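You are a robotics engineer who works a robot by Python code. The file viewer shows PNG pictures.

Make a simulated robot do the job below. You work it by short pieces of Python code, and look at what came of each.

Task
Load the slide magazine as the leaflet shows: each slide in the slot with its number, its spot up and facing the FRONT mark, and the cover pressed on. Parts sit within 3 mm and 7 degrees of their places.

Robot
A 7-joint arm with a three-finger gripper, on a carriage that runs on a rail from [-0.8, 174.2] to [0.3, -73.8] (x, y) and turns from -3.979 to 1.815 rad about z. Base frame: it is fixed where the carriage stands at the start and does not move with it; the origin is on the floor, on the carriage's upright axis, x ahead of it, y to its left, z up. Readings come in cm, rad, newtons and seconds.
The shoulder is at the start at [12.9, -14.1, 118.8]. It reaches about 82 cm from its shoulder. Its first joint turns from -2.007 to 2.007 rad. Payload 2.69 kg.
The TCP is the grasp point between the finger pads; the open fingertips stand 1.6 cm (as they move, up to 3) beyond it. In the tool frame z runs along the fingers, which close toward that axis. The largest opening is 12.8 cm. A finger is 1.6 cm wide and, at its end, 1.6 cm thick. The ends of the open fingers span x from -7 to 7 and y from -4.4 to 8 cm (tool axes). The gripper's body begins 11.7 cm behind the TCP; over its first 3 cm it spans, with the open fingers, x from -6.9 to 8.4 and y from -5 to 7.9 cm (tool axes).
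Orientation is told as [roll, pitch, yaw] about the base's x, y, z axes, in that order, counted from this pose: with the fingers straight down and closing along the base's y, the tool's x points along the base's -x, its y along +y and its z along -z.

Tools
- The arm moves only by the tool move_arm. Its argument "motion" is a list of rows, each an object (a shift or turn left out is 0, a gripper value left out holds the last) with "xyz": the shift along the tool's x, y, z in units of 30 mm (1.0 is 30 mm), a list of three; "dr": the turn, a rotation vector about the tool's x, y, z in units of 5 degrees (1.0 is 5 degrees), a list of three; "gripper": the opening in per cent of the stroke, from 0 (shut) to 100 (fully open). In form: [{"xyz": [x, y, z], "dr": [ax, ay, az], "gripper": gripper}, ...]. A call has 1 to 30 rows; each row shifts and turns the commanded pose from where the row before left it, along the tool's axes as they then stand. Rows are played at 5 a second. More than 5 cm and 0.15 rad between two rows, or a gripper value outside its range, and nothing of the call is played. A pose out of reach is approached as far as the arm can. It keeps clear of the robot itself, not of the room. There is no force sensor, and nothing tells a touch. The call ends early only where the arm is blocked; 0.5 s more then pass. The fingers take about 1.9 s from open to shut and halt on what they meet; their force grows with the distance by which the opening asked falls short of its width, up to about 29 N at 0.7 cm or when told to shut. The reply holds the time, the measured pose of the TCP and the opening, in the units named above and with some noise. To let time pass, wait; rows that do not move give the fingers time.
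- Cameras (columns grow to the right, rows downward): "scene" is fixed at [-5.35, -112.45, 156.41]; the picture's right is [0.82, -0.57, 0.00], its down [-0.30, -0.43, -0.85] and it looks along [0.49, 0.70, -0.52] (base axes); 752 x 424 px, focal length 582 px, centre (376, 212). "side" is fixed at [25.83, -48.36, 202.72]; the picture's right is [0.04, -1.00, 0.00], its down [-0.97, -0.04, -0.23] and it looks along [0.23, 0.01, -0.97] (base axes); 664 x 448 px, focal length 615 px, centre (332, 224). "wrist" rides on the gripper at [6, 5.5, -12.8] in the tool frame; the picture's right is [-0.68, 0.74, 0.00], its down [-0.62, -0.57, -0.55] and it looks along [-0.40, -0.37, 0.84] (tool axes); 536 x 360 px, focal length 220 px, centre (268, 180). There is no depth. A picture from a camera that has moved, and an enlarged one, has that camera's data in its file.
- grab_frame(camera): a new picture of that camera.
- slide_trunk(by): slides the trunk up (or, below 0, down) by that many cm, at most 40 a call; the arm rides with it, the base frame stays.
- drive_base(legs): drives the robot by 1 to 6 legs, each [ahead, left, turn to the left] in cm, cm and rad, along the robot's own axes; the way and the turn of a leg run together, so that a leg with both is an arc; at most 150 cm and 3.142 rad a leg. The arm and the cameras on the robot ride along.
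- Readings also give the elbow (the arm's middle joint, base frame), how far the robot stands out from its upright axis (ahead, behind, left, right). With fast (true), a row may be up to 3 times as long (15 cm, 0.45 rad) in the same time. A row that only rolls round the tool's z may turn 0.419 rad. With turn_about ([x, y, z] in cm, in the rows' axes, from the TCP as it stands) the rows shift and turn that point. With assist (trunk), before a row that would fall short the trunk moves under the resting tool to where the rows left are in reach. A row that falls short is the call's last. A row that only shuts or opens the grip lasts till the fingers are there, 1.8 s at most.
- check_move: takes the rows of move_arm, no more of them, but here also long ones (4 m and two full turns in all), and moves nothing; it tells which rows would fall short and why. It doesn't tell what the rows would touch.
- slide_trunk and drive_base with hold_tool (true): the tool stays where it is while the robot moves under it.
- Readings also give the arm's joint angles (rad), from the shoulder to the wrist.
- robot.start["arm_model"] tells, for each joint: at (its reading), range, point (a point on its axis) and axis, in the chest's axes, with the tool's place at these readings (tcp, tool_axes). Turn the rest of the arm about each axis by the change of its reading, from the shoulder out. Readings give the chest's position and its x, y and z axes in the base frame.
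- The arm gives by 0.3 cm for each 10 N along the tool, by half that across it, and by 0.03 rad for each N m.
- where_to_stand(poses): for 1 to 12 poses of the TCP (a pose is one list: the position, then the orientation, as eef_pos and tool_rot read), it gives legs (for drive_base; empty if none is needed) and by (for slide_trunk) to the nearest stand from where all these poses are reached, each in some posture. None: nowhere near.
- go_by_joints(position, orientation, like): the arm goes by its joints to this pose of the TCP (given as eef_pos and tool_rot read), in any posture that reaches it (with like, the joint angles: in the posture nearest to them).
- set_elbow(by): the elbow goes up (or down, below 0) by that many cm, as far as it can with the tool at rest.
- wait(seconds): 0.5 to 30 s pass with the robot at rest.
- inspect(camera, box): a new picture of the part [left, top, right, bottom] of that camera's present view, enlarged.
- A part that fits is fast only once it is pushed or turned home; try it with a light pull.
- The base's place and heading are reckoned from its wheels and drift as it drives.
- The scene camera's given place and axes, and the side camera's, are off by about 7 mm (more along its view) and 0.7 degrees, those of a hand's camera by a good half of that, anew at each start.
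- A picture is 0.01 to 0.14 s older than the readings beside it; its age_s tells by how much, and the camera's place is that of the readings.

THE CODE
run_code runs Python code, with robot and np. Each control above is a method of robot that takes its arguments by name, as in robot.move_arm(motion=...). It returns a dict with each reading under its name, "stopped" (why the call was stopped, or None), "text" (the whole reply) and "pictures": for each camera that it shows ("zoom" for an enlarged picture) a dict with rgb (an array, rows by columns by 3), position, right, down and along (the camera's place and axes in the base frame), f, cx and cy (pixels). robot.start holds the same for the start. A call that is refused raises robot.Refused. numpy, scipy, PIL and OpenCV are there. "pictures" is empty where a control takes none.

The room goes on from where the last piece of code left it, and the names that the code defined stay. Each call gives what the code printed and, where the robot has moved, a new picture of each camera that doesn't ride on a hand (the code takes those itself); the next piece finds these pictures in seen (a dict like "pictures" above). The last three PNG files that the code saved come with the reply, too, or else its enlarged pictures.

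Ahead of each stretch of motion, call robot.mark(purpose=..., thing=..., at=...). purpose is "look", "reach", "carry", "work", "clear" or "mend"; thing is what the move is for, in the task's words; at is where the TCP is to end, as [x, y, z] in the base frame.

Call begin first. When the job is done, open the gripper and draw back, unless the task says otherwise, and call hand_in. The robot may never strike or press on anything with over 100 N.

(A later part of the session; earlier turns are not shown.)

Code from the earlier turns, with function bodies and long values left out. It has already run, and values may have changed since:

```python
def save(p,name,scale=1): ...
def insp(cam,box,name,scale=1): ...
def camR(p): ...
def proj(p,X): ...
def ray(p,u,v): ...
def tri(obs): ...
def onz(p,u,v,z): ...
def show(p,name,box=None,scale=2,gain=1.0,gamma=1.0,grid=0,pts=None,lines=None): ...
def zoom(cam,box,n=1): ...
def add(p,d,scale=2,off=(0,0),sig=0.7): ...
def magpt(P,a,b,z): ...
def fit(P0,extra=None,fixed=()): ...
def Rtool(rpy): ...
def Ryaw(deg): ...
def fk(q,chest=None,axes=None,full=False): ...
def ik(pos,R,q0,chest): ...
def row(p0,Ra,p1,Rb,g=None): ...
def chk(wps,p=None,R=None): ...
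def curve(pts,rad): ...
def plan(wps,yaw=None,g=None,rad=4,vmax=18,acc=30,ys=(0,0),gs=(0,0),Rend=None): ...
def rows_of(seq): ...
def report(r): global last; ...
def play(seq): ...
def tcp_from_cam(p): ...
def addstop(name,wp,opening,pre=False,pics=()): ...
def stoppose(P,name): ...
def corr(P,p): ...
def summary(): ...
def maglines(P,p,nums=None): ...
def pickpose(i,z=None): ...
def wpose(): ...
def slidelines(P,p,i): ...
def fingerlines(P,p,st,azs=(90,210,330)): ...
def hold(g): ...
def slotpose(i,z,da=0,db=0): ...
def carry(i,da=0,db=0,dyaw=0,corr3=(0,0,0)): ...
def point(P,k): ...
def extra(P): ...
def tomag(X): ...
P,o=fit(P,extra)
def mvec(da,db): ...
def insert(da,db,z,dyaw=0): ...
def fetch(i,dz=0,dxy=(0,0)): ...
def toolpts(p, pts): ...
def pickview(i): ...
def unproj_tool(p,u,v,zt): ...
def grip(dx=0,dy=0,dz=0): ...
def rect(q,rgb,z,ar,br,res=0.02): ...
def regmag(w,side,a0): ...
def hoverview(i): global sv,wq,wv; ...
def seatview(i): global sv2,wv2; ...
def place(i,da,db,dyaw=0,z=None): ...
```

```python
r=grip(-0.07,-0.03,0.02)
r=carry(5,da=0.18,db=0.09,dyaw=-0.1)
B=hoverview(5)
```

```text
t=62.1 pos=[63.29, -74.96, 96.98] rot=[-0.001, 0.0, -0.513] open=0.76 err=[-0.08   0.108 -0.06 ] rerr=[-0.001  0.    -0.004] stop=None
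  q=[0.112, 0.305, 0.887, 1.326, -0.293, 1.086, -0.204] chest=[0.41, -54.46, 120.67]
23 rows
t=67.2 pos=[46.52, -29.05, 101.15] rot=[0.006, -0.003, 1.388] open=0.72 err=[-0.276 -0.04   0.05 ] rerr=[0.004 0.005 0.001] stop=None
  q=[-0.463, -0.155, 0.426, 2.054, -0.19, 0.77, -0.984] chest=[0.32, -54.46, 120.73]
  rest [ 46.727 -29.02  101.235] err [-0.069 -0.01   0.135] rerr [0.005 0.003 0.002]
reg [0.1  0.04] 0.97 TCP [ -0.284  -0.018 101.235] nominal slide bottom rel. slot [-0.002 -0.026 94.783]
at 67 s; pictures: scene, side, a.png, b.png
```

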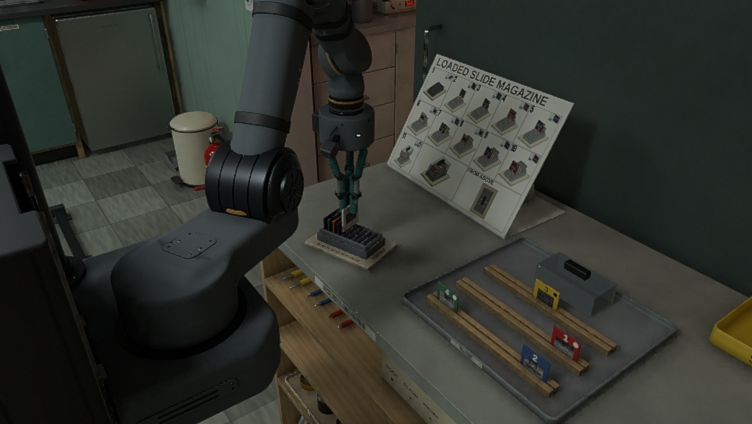

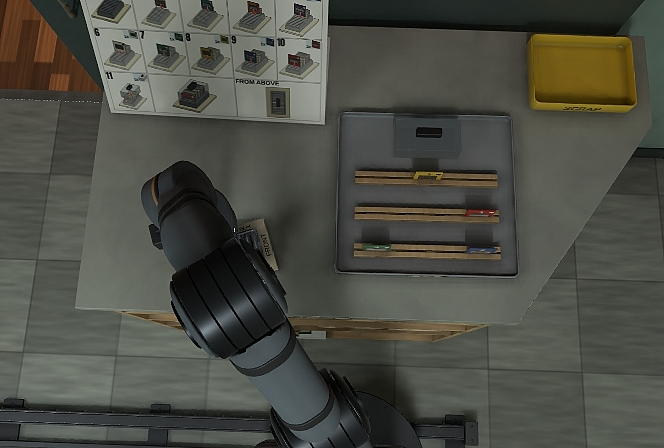

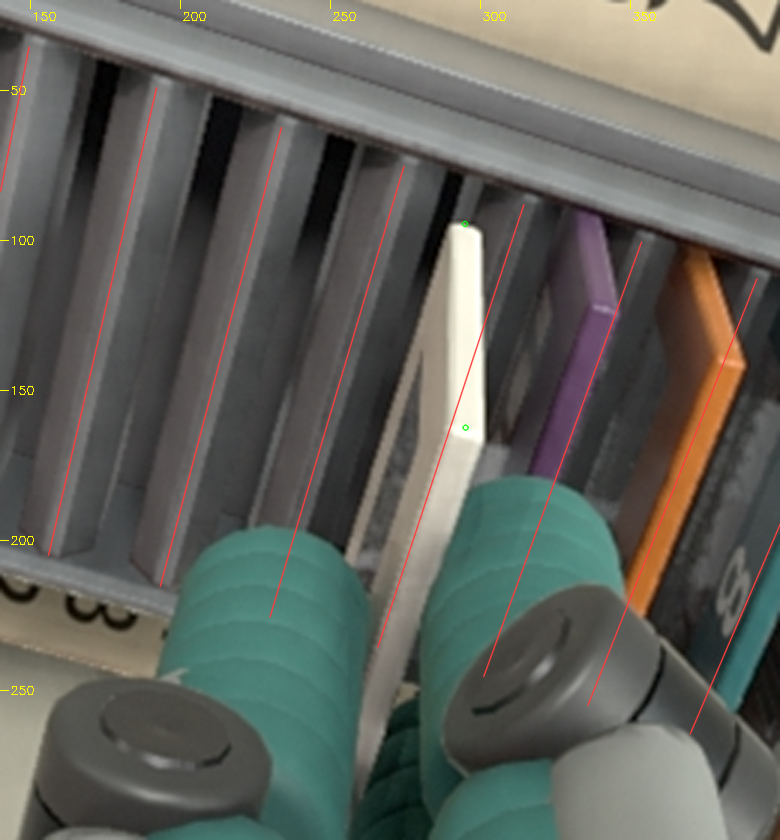

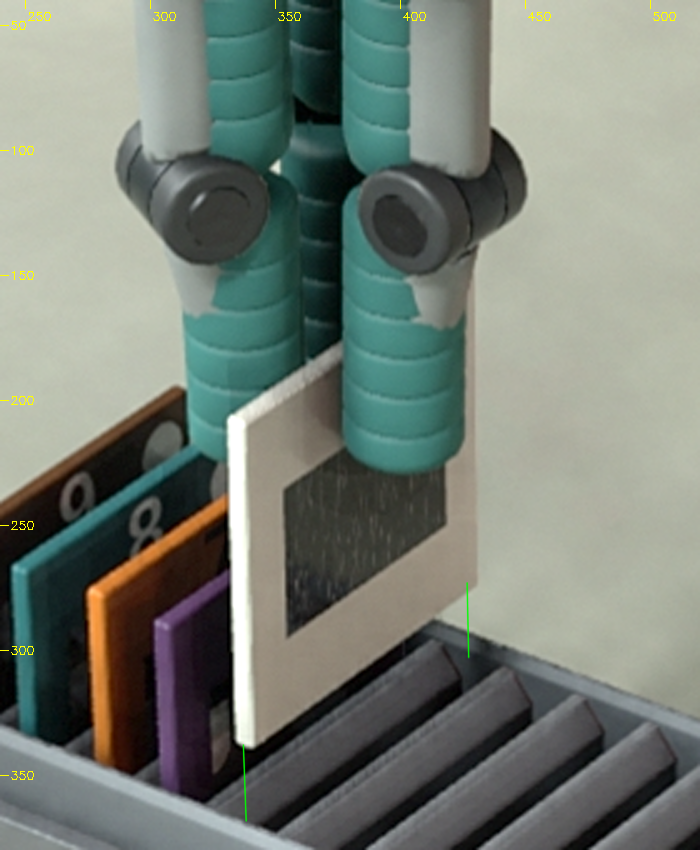

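```python
r=place(5,-0.02,0.0);seatview(5)
```

```text
t=68.4 pos=[46.67, -28.99, 99.35] rot=[0.008, -0.003, 1.388] open=0.72 err=[-0.119  0.001  0.07 ] rerr=[0.004 0.007 0.001] stop=None
  q=[-0.463, -0.154, 0.478, 2.066, -0.168, 0.7, -0.967] chest=[0.3, -54.46, 120.73]
t=69.2 pos=[46.91, -28.93, 99.32] rot=[0.0, 0.003, 1.389] open=1.65 err=[0.121 0.061 0.04 ] rerr=[-0.003  0.001  0.002] stop=None
  q=[-0.468, -0.154, 0.478, 2.065, -0.182, 0.698, -0.953] chest=[0.33, -54.45, 120.73]
at 69 s; pictures: scene, side, a.png, b.png
```

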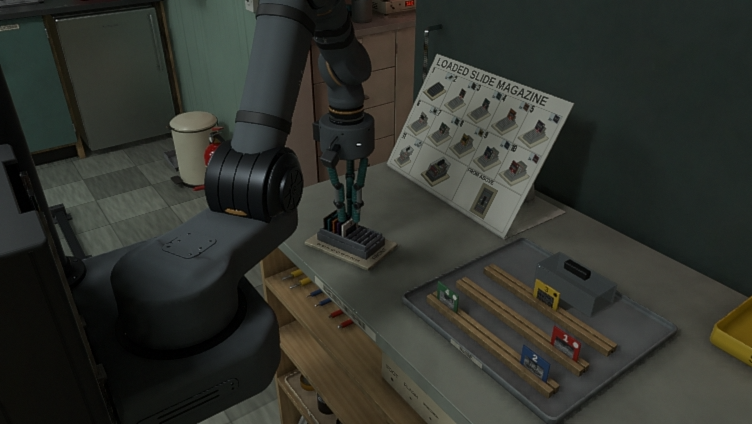

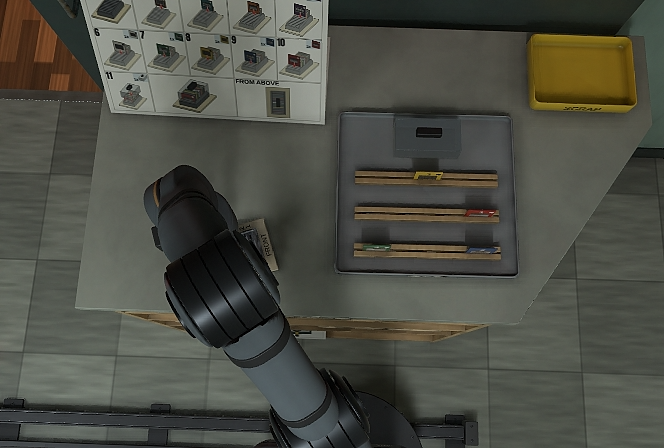

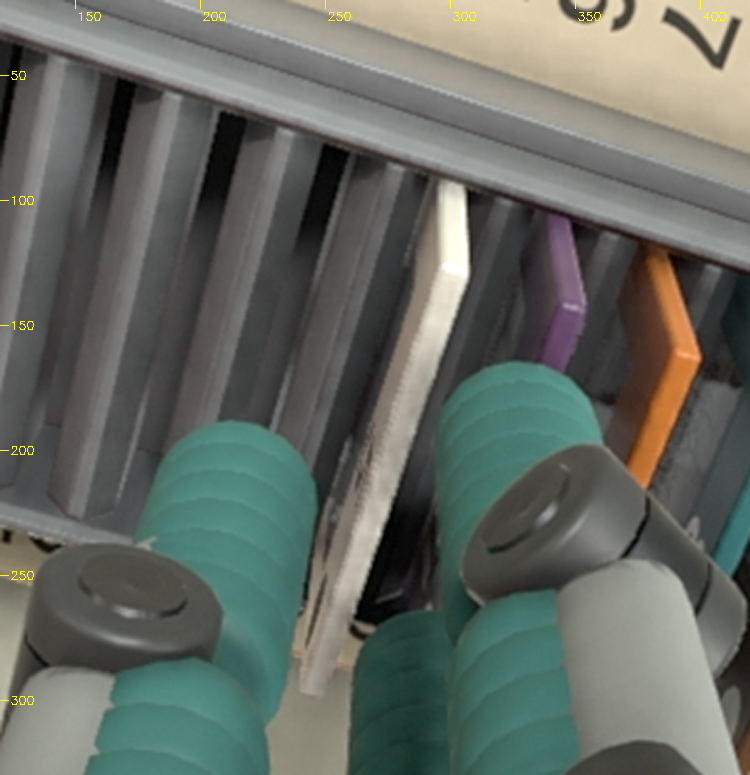

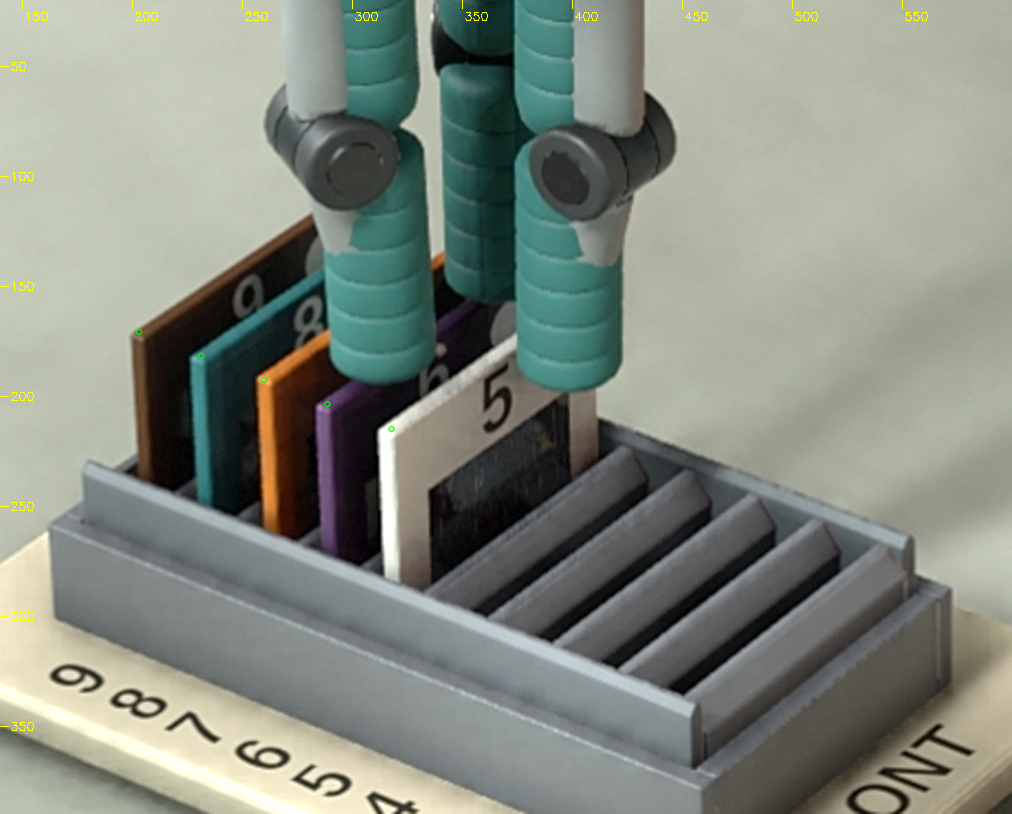

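```python
r=fetch(4,dz=0.05,dxy=(0.05,-0.03));wp=pickview(4)
```

```text
21 rows
t=73.7 pos=[49.21, -56.0, 96.97] rot=[-0.001, 0.003, -0.511] open=3.15 err=[ 0.066  0.221 -0.01 ] rerr=[ 0.001  0.003 -0.002] stop=None
  q=[-0.257, 0.445, 0.459, 2.283, -0.115, 0.468, 0.197] chest=[0.24, -54.47, 120.86]
  rest [ 49.235 -56.105  97.045] err [0.092 0.116 0.065] rerr [ 0.003  0.004 -0.001]
at 74 s; pictures: scene, side, a.png
```

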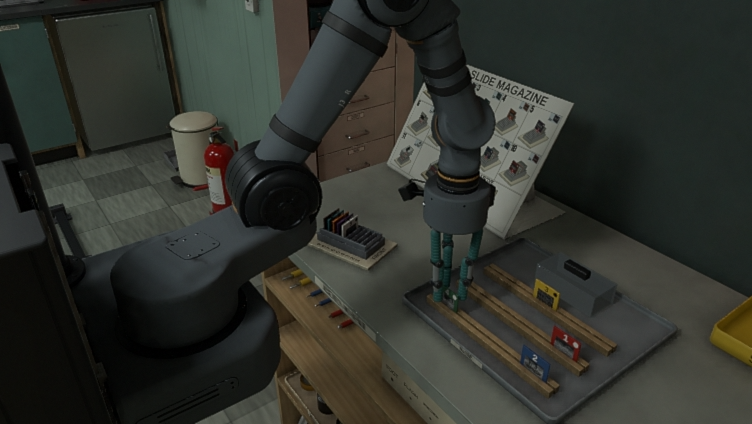

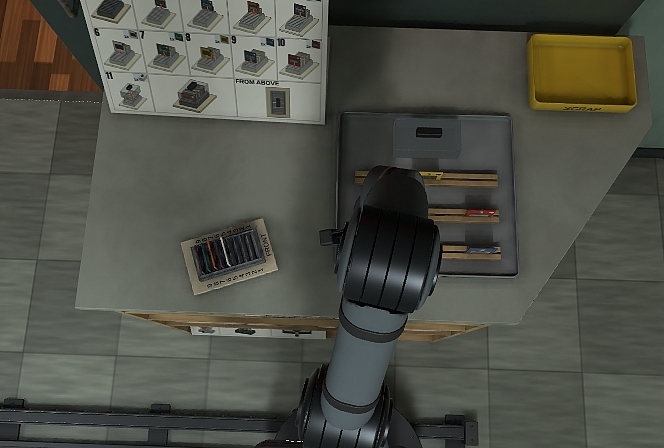

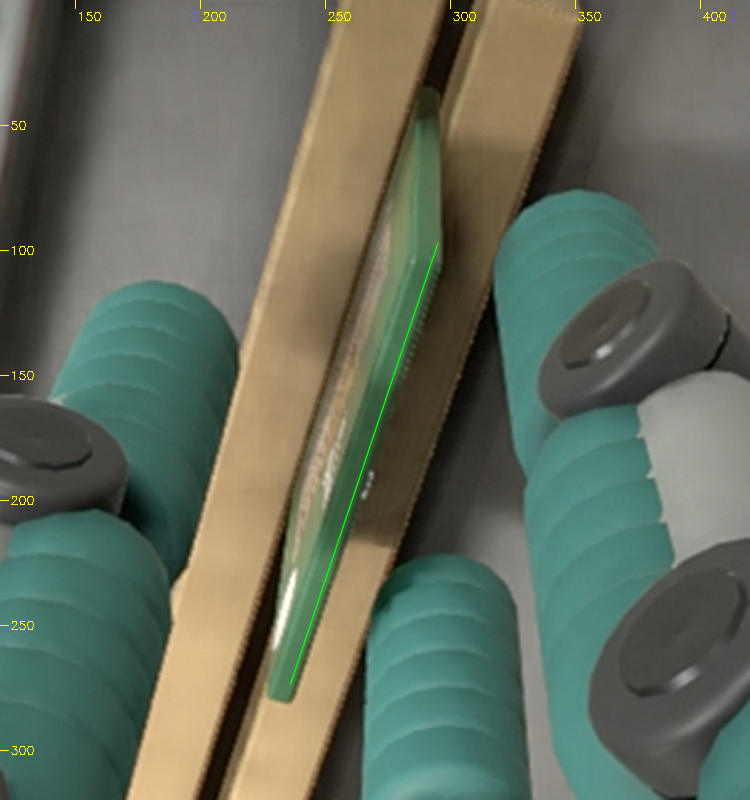

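```python
r=grip(-0.05,-0.12,0.03)
r=carry(4,da=0.14,db=0.04,dyaw=-0.1)
B=hoverview(4)
```

```text
t=75.0 pos=[49.03, -56.19, 97.08] rot=[-0.001, 0.001, -0.511] open=0.78 err=[-0.064  0.151  0.07 ] rerr=[-0.     0.001 -0.002] stop=None
  q=[-0.255, 0.447, 0.456, 2.288, -0.115, 0.463, 0.192] chest=[0.25, -54.47, 120.86]
22 rows
t=79.7 pos=[46.97, -30.01, 101.11] rot=[0.0, -0.005, 1.388] open=0.73 err=[-0.169  0.114  0.01 ] rerr=[ 0.005 -0.001  0.001] stop=None
  q=[-0.489, -0.087, 0.421, 2.077, -0.19, 0.744, -1.012] chest=[0.25, -54.48, 120.81]
  rest [ 47.063 -30.002 101.215] err [-0.076  0.122  0.115] rerr [ 0.004 -0.003  0.002]
reg [0.04 0.  ] 0.97 TCP [  0.814   0.009 101.215] nominal slide bottom rel. slot [-0.088  0.032 94.764]
at 80 s; pictures: scene, side, a.png, b.png
```

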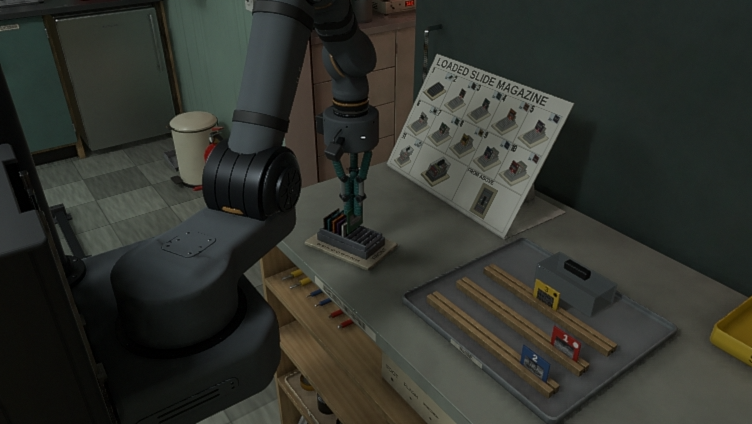

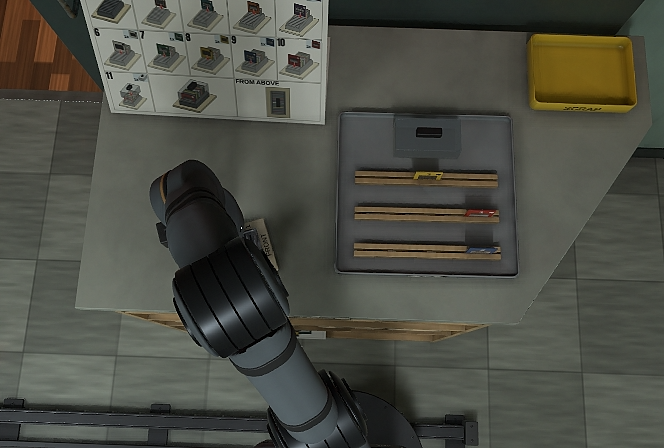

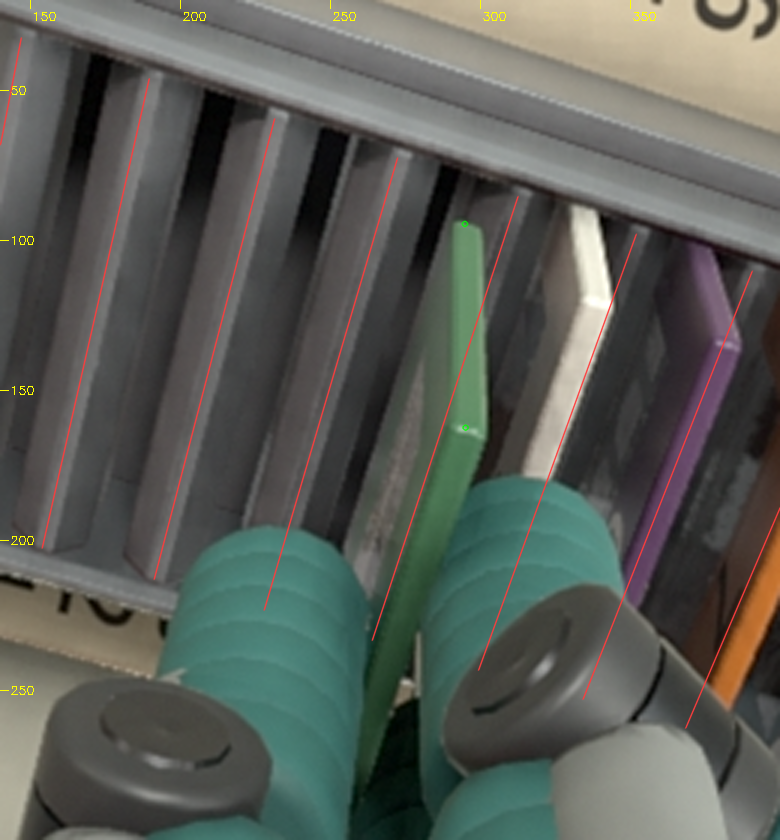

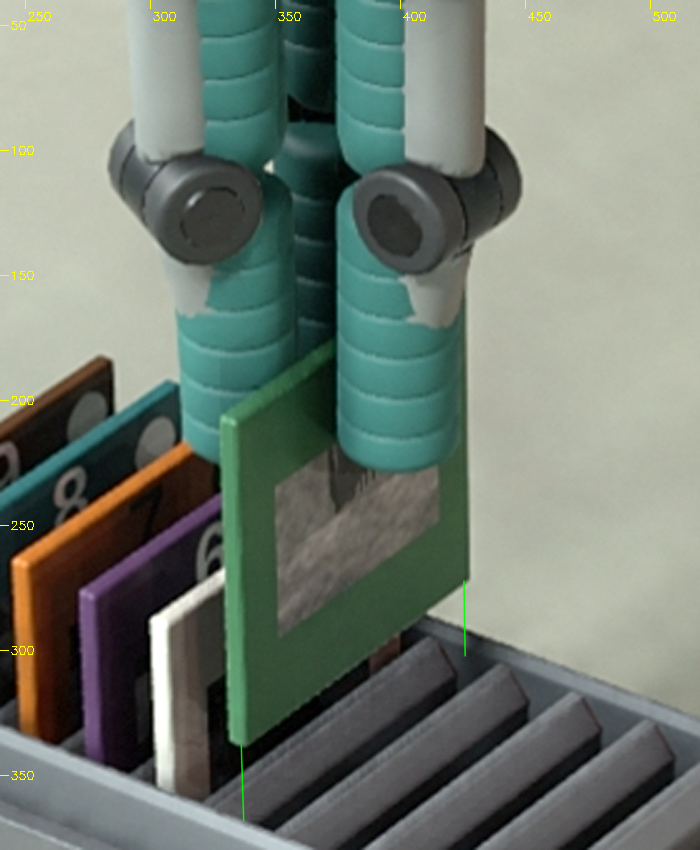

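```python
r=place(4,0.08,-0.02);seatview(4)
```

```text
t=81.1 pos=[47.04, -30.09, 99.31] rot=[0.0, -0.005, 1.386] open=0.73 err=[-0.107  0.116  0.03 ] rerr=[ 0.005 -0.001 -0.001] stop=None
  q=[-0.487, -0.086, 0.463, 2.098, -0.169, 0.668, -0.995] chest=[0.24, -54.47, 120.81]
t=82.2 pos=[47.04, -30.09, 99.3] rot=[0.0, -0.005, 1.386] open=1.65 err=[-0.107  0.116  0.02 ] rerr=[ 0.005 -0.001 -0.001] stop=None
  q=[-0.487, -0.086, 0.463, 2.1, -0.168, 0.668, -0.993] chest=[0.25, -54.47, 120.81]
at 82 s; pictures: scene, side, a.png, b.png
```

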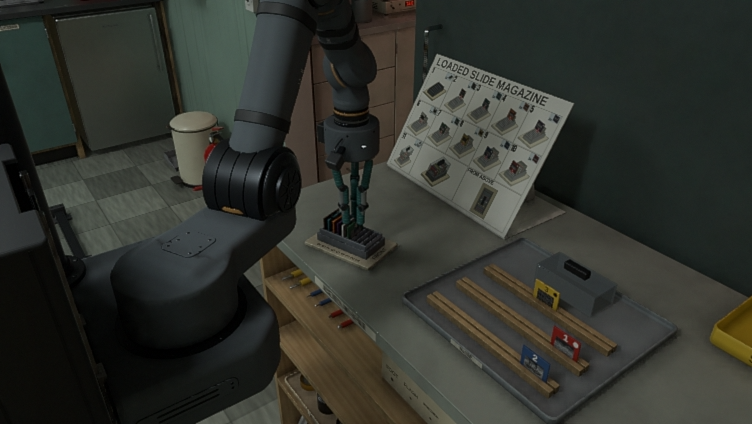

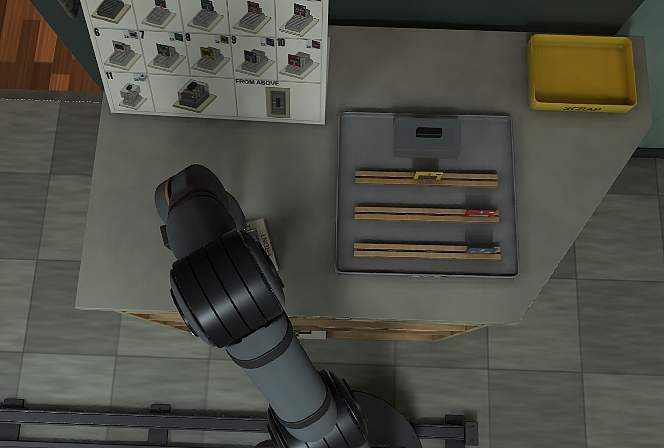

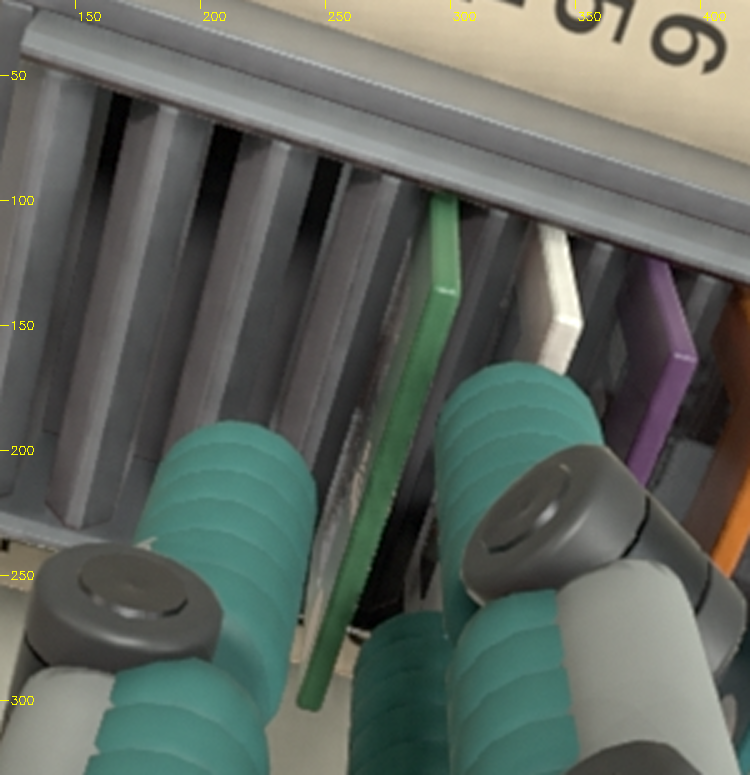

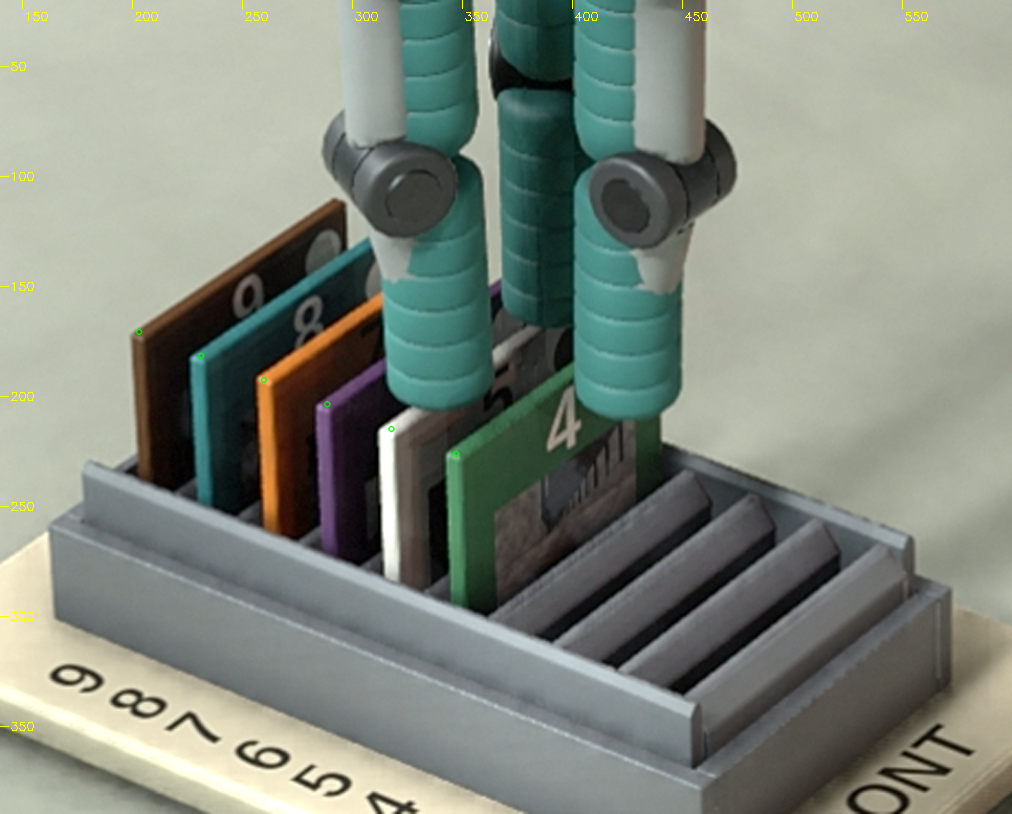

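```python
r=fetch(3,dz=0.1,dxy=(0.03,-0.05));wp=pickview(3)
wK=zoom('wrist',[300,60,536,260],3);addstop('K',wK,3.2,False,[wK,wp])
q=corr(P,wK)
show(wK,'b.png',scale=2.5,gain=1.6,gamma=0.8,grid=50,pts=[proj(q,point(P,k))[0] for k in ['cT-+','cT--','cT++','cT+-','cB-+','cB--']])
```

```text
22 rows
t=86.9 pos=[63.25, -65.45, 96.83] rot=[0.0, 0.003, -0.513] open=3.19 err=[-0.068  0.098 -0.2  ] rerr=[ 0.001  0.003 -0.004] stop=None
  q=[-0.061, 0.335, 0.815, 1.492, -0.26, 0.976, -0.026] chest=[0.27, -54.47, 120.81]
  rest [ 63.38  -65.538  96.962] err [ 0.062  0.009 -0.068] rerr [ 0.002  0.001 -0.004]
at 87 s; pictures: scene, side, a.png, b.png
```

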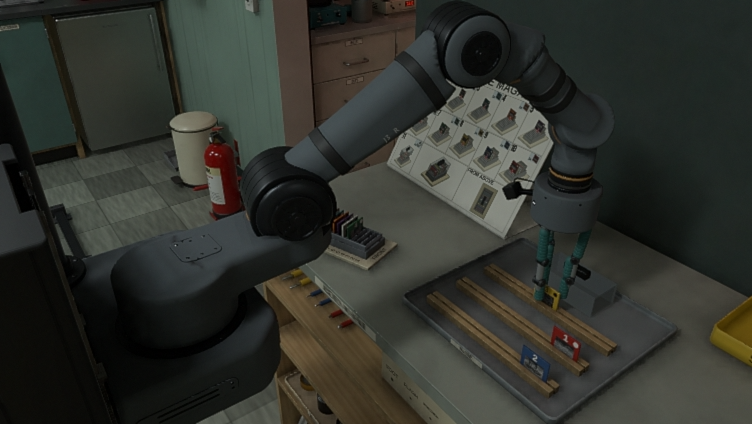

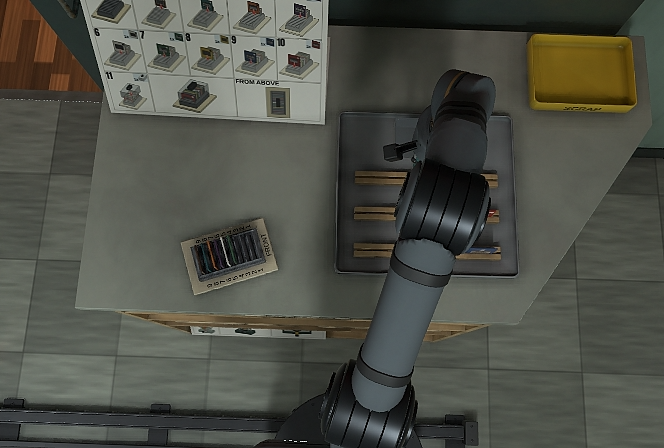

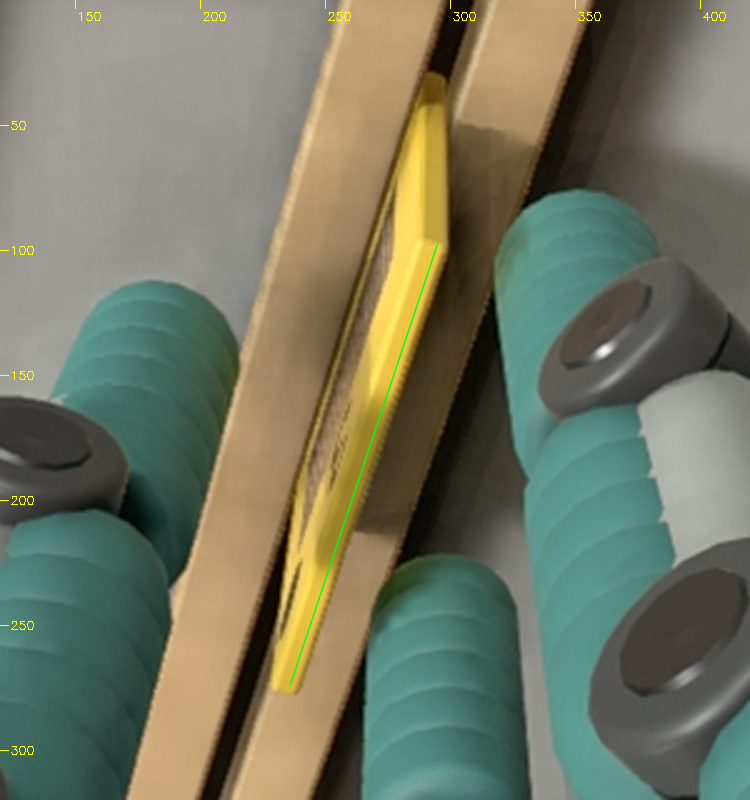

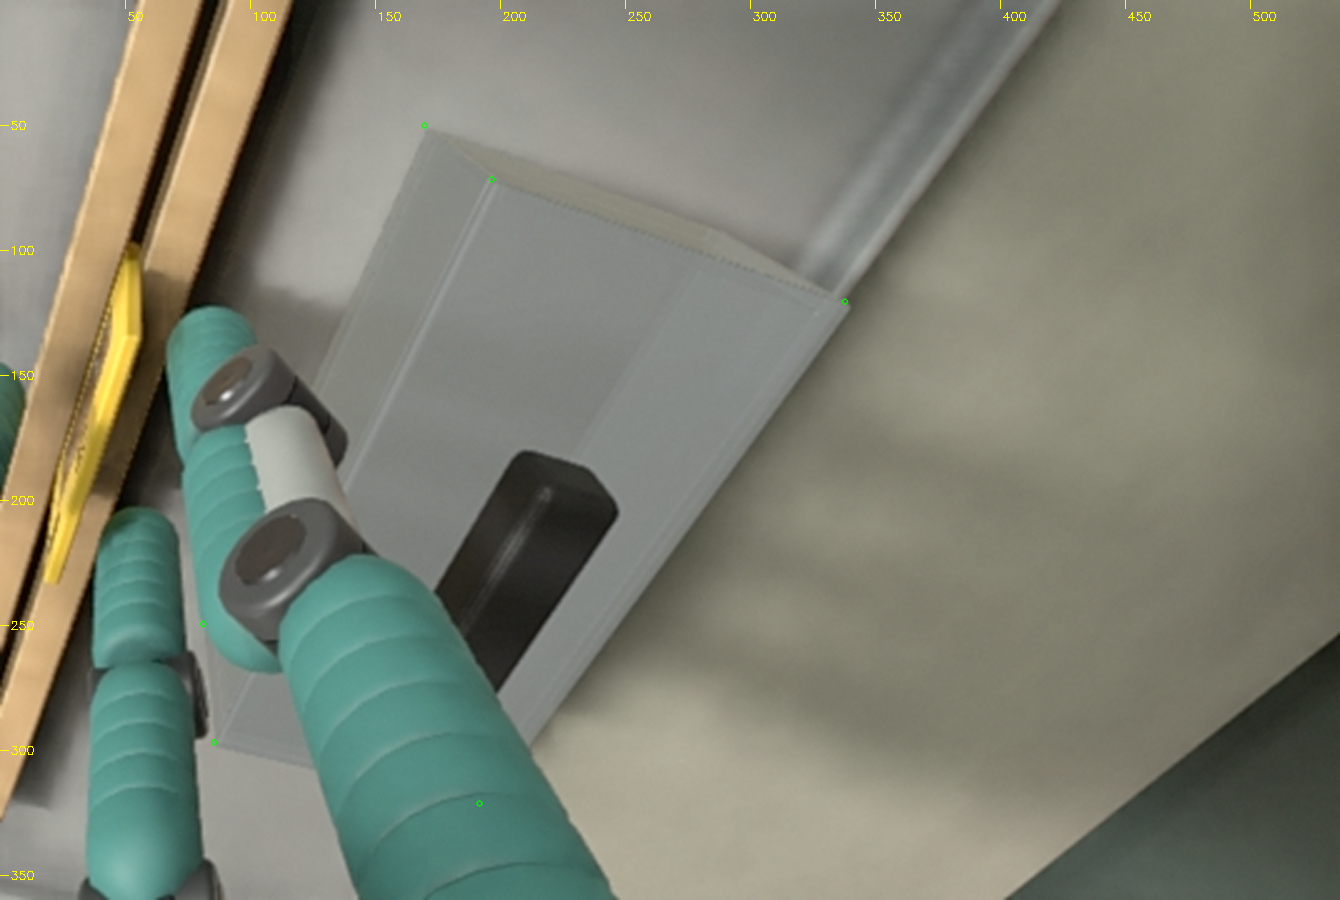

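```python
r=grip(-0.04,0,0.04)
r=carry(3,da=0.18,db=0.04,dyaw=-0.1)
B=hoverview(3)
```

```text
t=88.3 pos=[63.22, -65.44, 96.86] rot=[0.0, 0.003, -0.513] open=0.77 err=[-0.058  0.108 -0.21 ] rerr=[ 0.001  0.003 -0.004] stop=None
  q=[-0.063, 0.335, 0.815, 1.494, -0.26, 0.976, -0.024] chest=[0.25, -54.47, 120.81]
22 rows
t=93.1 pos=[47.27, -31.18, 101.21] rot=[0.004, -0.001, 1.38] open=0.71 err=[-0.287  0.117  0.11 ] rerr=[ 0.002  0.004 -0.007] stop=None
  q=[-0.403, -0.175, 0.417, 2.075, -0.19, 0.756, -1.009] chest=[0.25, -54.46, 120.81]
  rest [ 47.455 -31.234 101.106] err [-0.101  0.064  0.006] rerr [ 0.003  0.005 -0.005]
reg [ 0.08 -0.04] 0.96 TCP [  2.066   0.006 101.106] nominal slide bottom rel. slot [-0.052 -0.017 94.654]
at 93 s; pictures: scene, side, a.png, b.png
```

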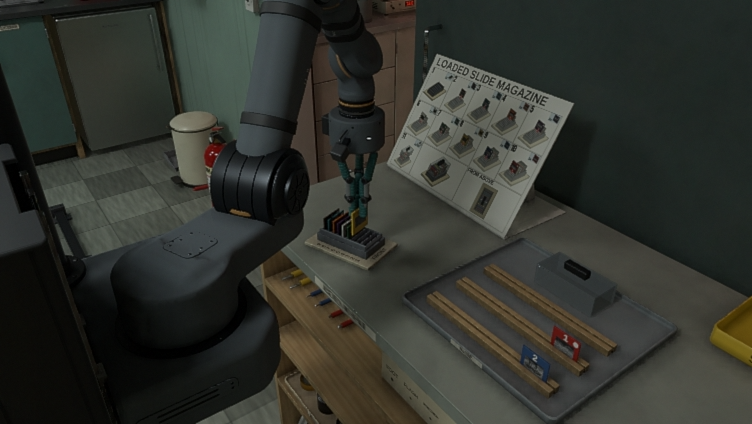

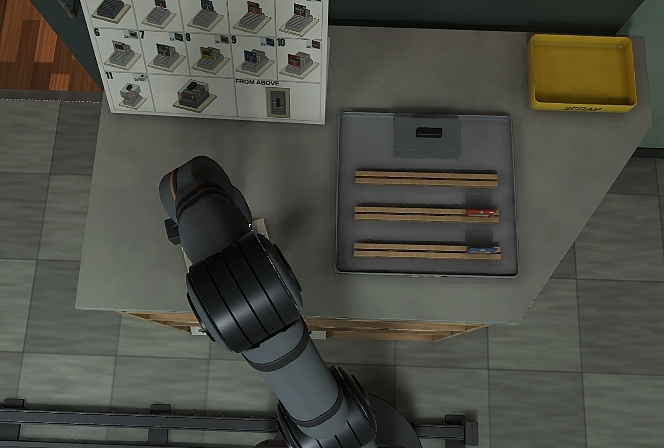

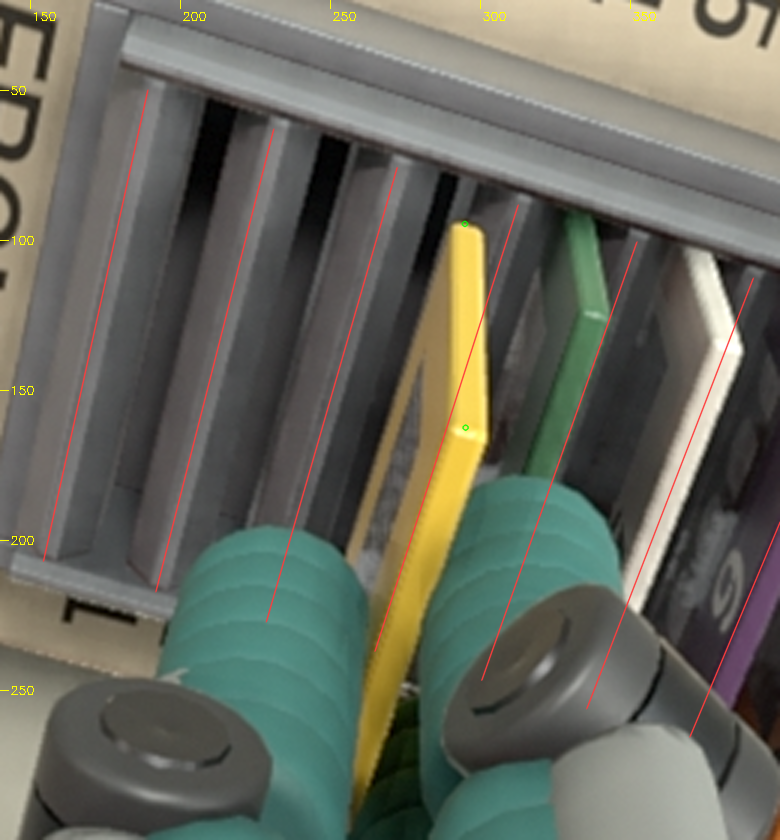

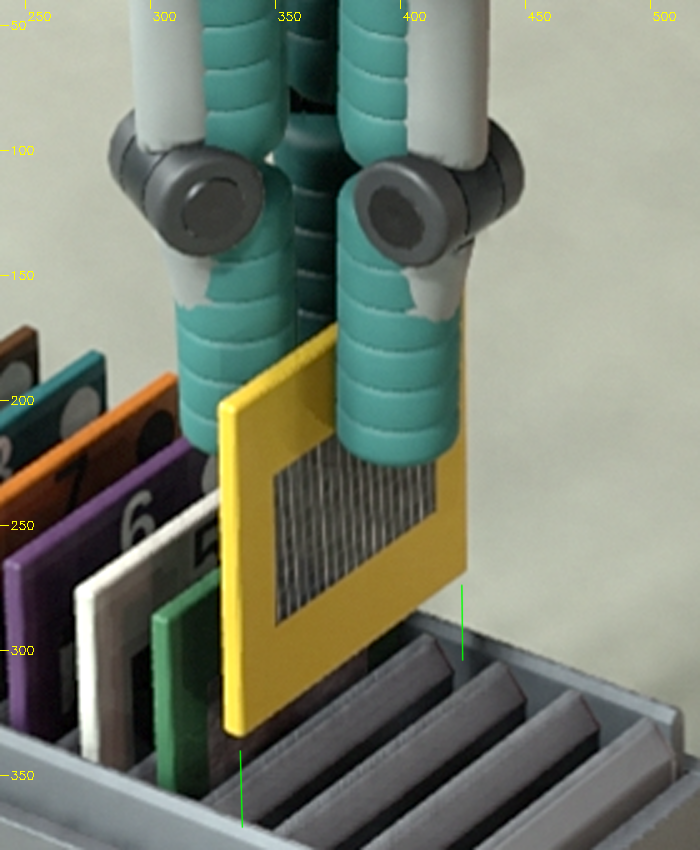

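```python
r=place(3,0.06,0.04,0.15,z=99.25);seatview(3)
```

```text
t=94.3 pos=[47.38, -31.29, 99.36] rot=[0.002, -0.002, 1.389] open=0.71 err=[-0.234  0.051  0.11 ] rerr=[ 0.002  0.002 -0.001] stop=None
  q=[-0.4, -0.176, 0.464, 2.098, -0.166, 0.675, -0.998] chest=[0.25, -54.45, 120.81]
t=95.0 pos=[47.34, -31.33, 99.43] rot=[0.002, -0.002, 1.389] open=1.65 err=[-0.274  0.011  0.18 ] rerr=[ 0.002  0.002 -0.001] stop=None
  q=[-0.398, -0.176, 0.466, 2.094, -0.166, 0.677, -1.002] chest=[0.24, -54.47, 120.81]
at 95 s; pictures: scene, side, a.png, b.png
```

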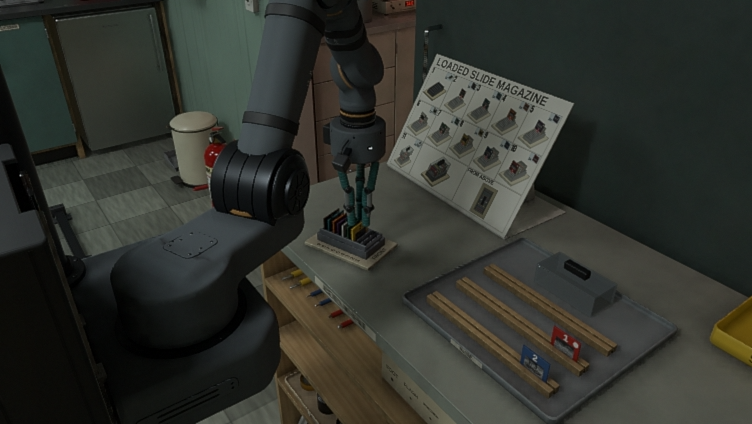

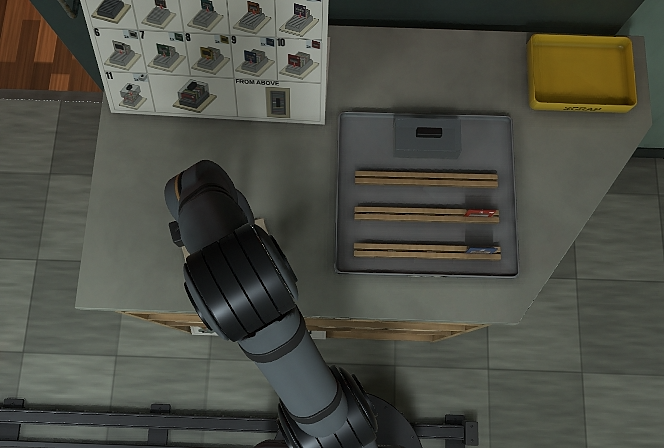

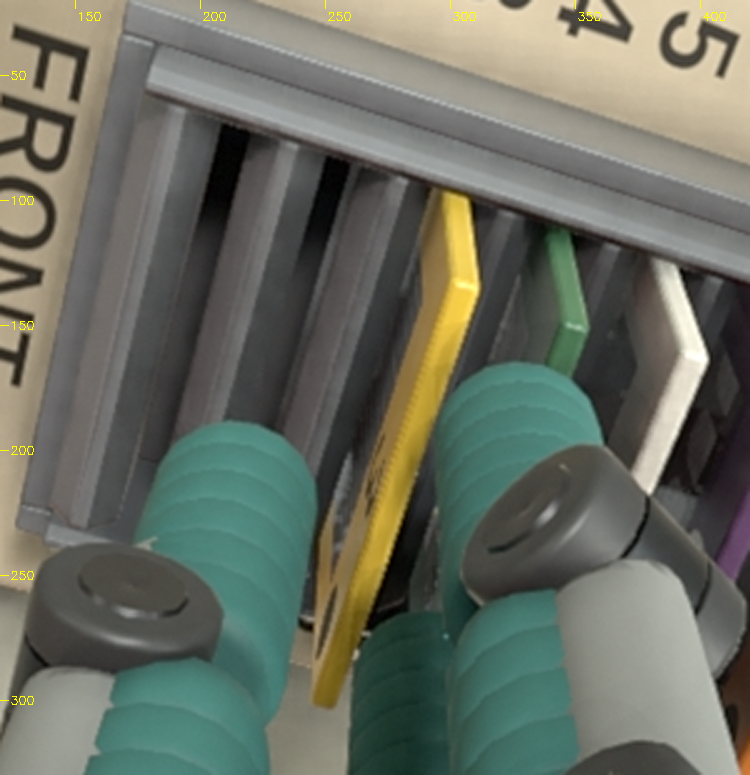

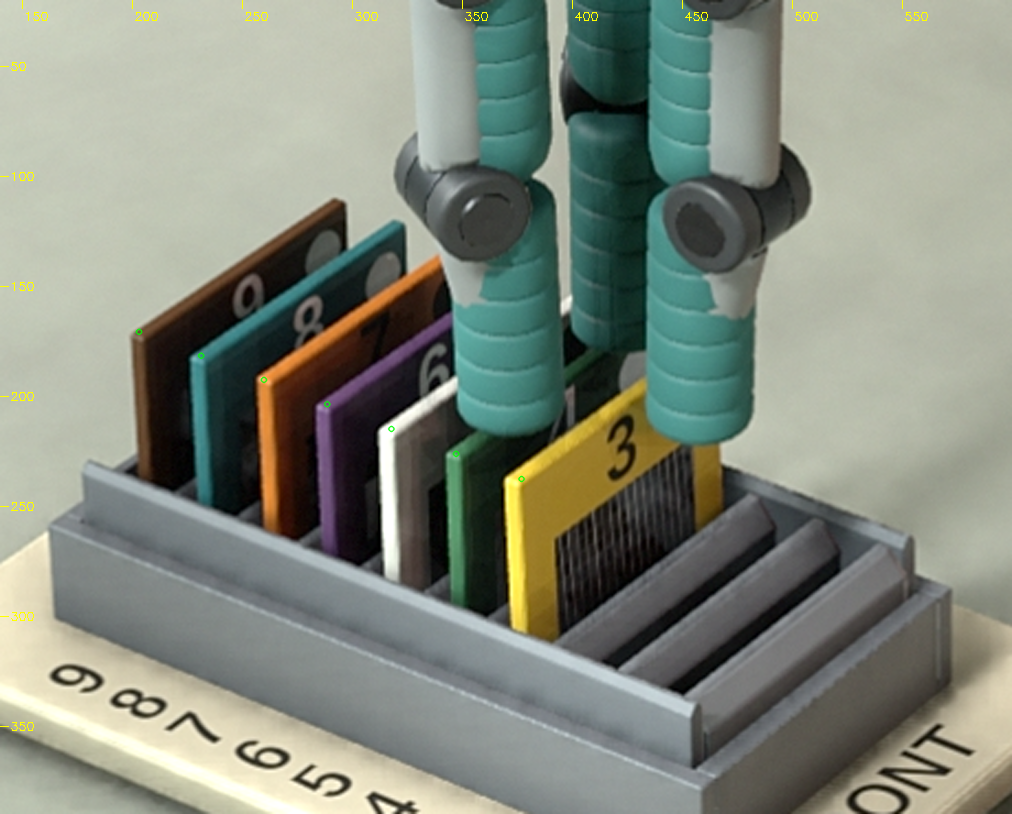

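```python
r=fetch(2,dz=0.06,dxy=(0.03,-0.05));wp=pickview(2)
```

```text
22 rows
t=99.9 pos=[49.16, -75.32, 96.93] rot=[0.003, 0.001, -0.514] open=3.19 err=[-0.236 -0.037 -0.06 ] rerr=[ 0.003 -0.001 -0.005] stop=None
  q=[0.136, 0.457, 0.562, 2.046, -0.152, 0.623, -0.253] chest=[0.24, -54.47, 120.81]
  rest [ 49.235 -75.358  97.065] err [-0.161 -0.075  0.075] rerr [ 0.004  0.001 -0.003]
at 100 s; pictures: scene, side, a.png
```

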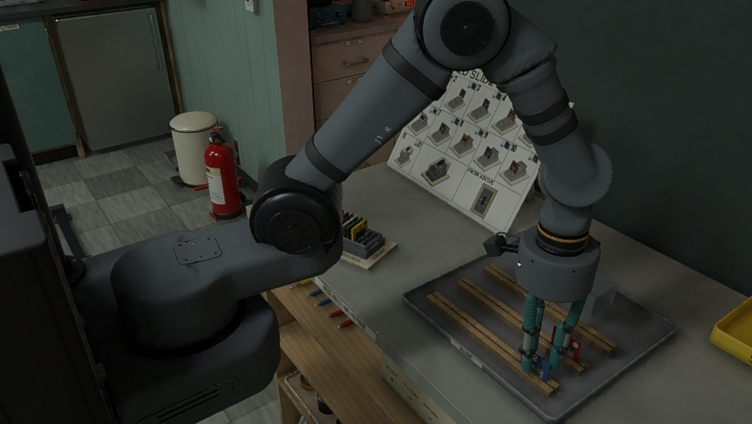

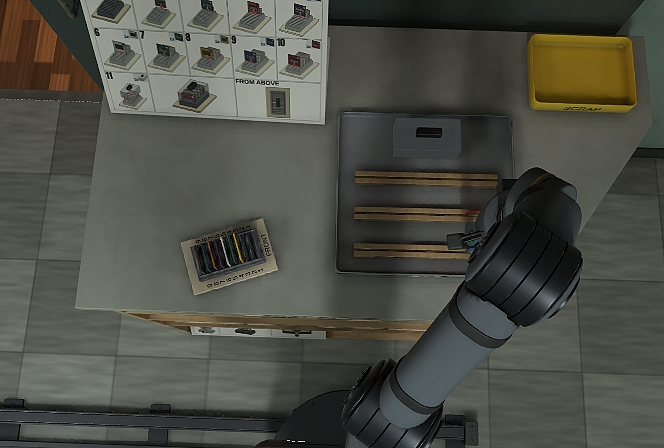

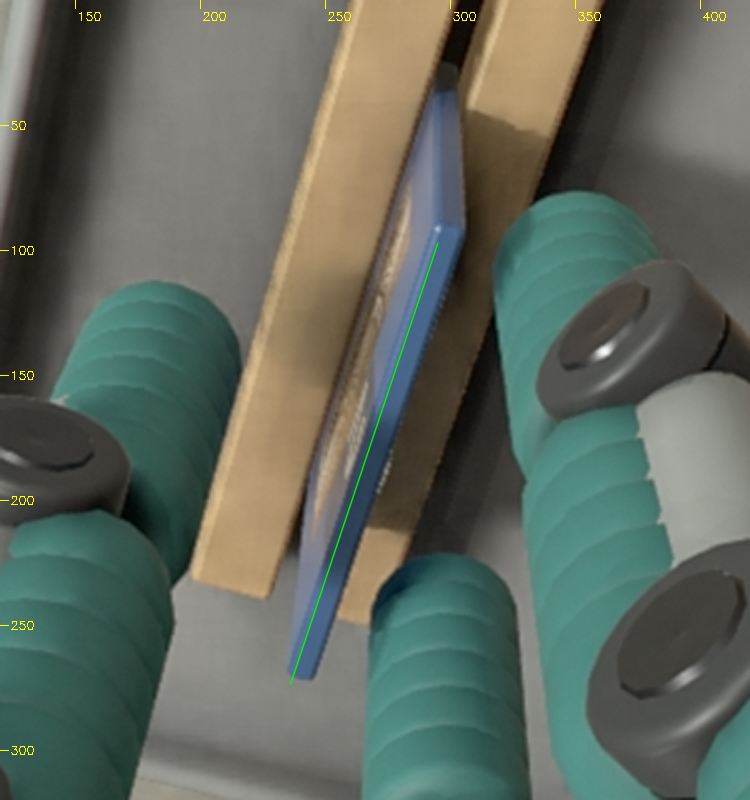

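```python
r=grip(0.08,0.13,0.03)
r=carry(2,da=0.12,db=0.03,dyaw=-0.1)
B=hoverview(2)
```

```text
t=100.9 pos=[49.18, -75.06, 96.94] rot=[0.003, 0.001, -0.514] open=0.75 err=[-0.296  0.093 -0.08 ] rerr=[ 0.003 -0.001 -0.005] stop=None
  q=[0.133, 0.457, 0.559, 2.051, -0.15, 0.62, -0.248] chest=[0.25, -54.47, 120.81]
18 rows
t=105.0 pos=[48.12, -33.1, 101.15] rot=[-0.003, -0.002, -1.752] open=0.75 err=[-0.045 -0.061  0.05 ] rerr=[-0.001  0.003  0.002] stop=None
  q=[-0.815, 0.496, 0.445, 2.032, -0.199, 0.775, 1.864] chest=[0.24, -54.47, 120.81]
  rest [ 48.16  -33.05  101.197] err [-0.006 -0.01   0.097] rerr [0.003 0.001 0.004]
reg [ 0.02 -0.12] 0.92 TCP [  4.073   0.141 101.197] nominal slide bottom rel. slot [ 0.119  0.137 94.748]
at 105 s; pictures: scene, side, a.png, b.png
```

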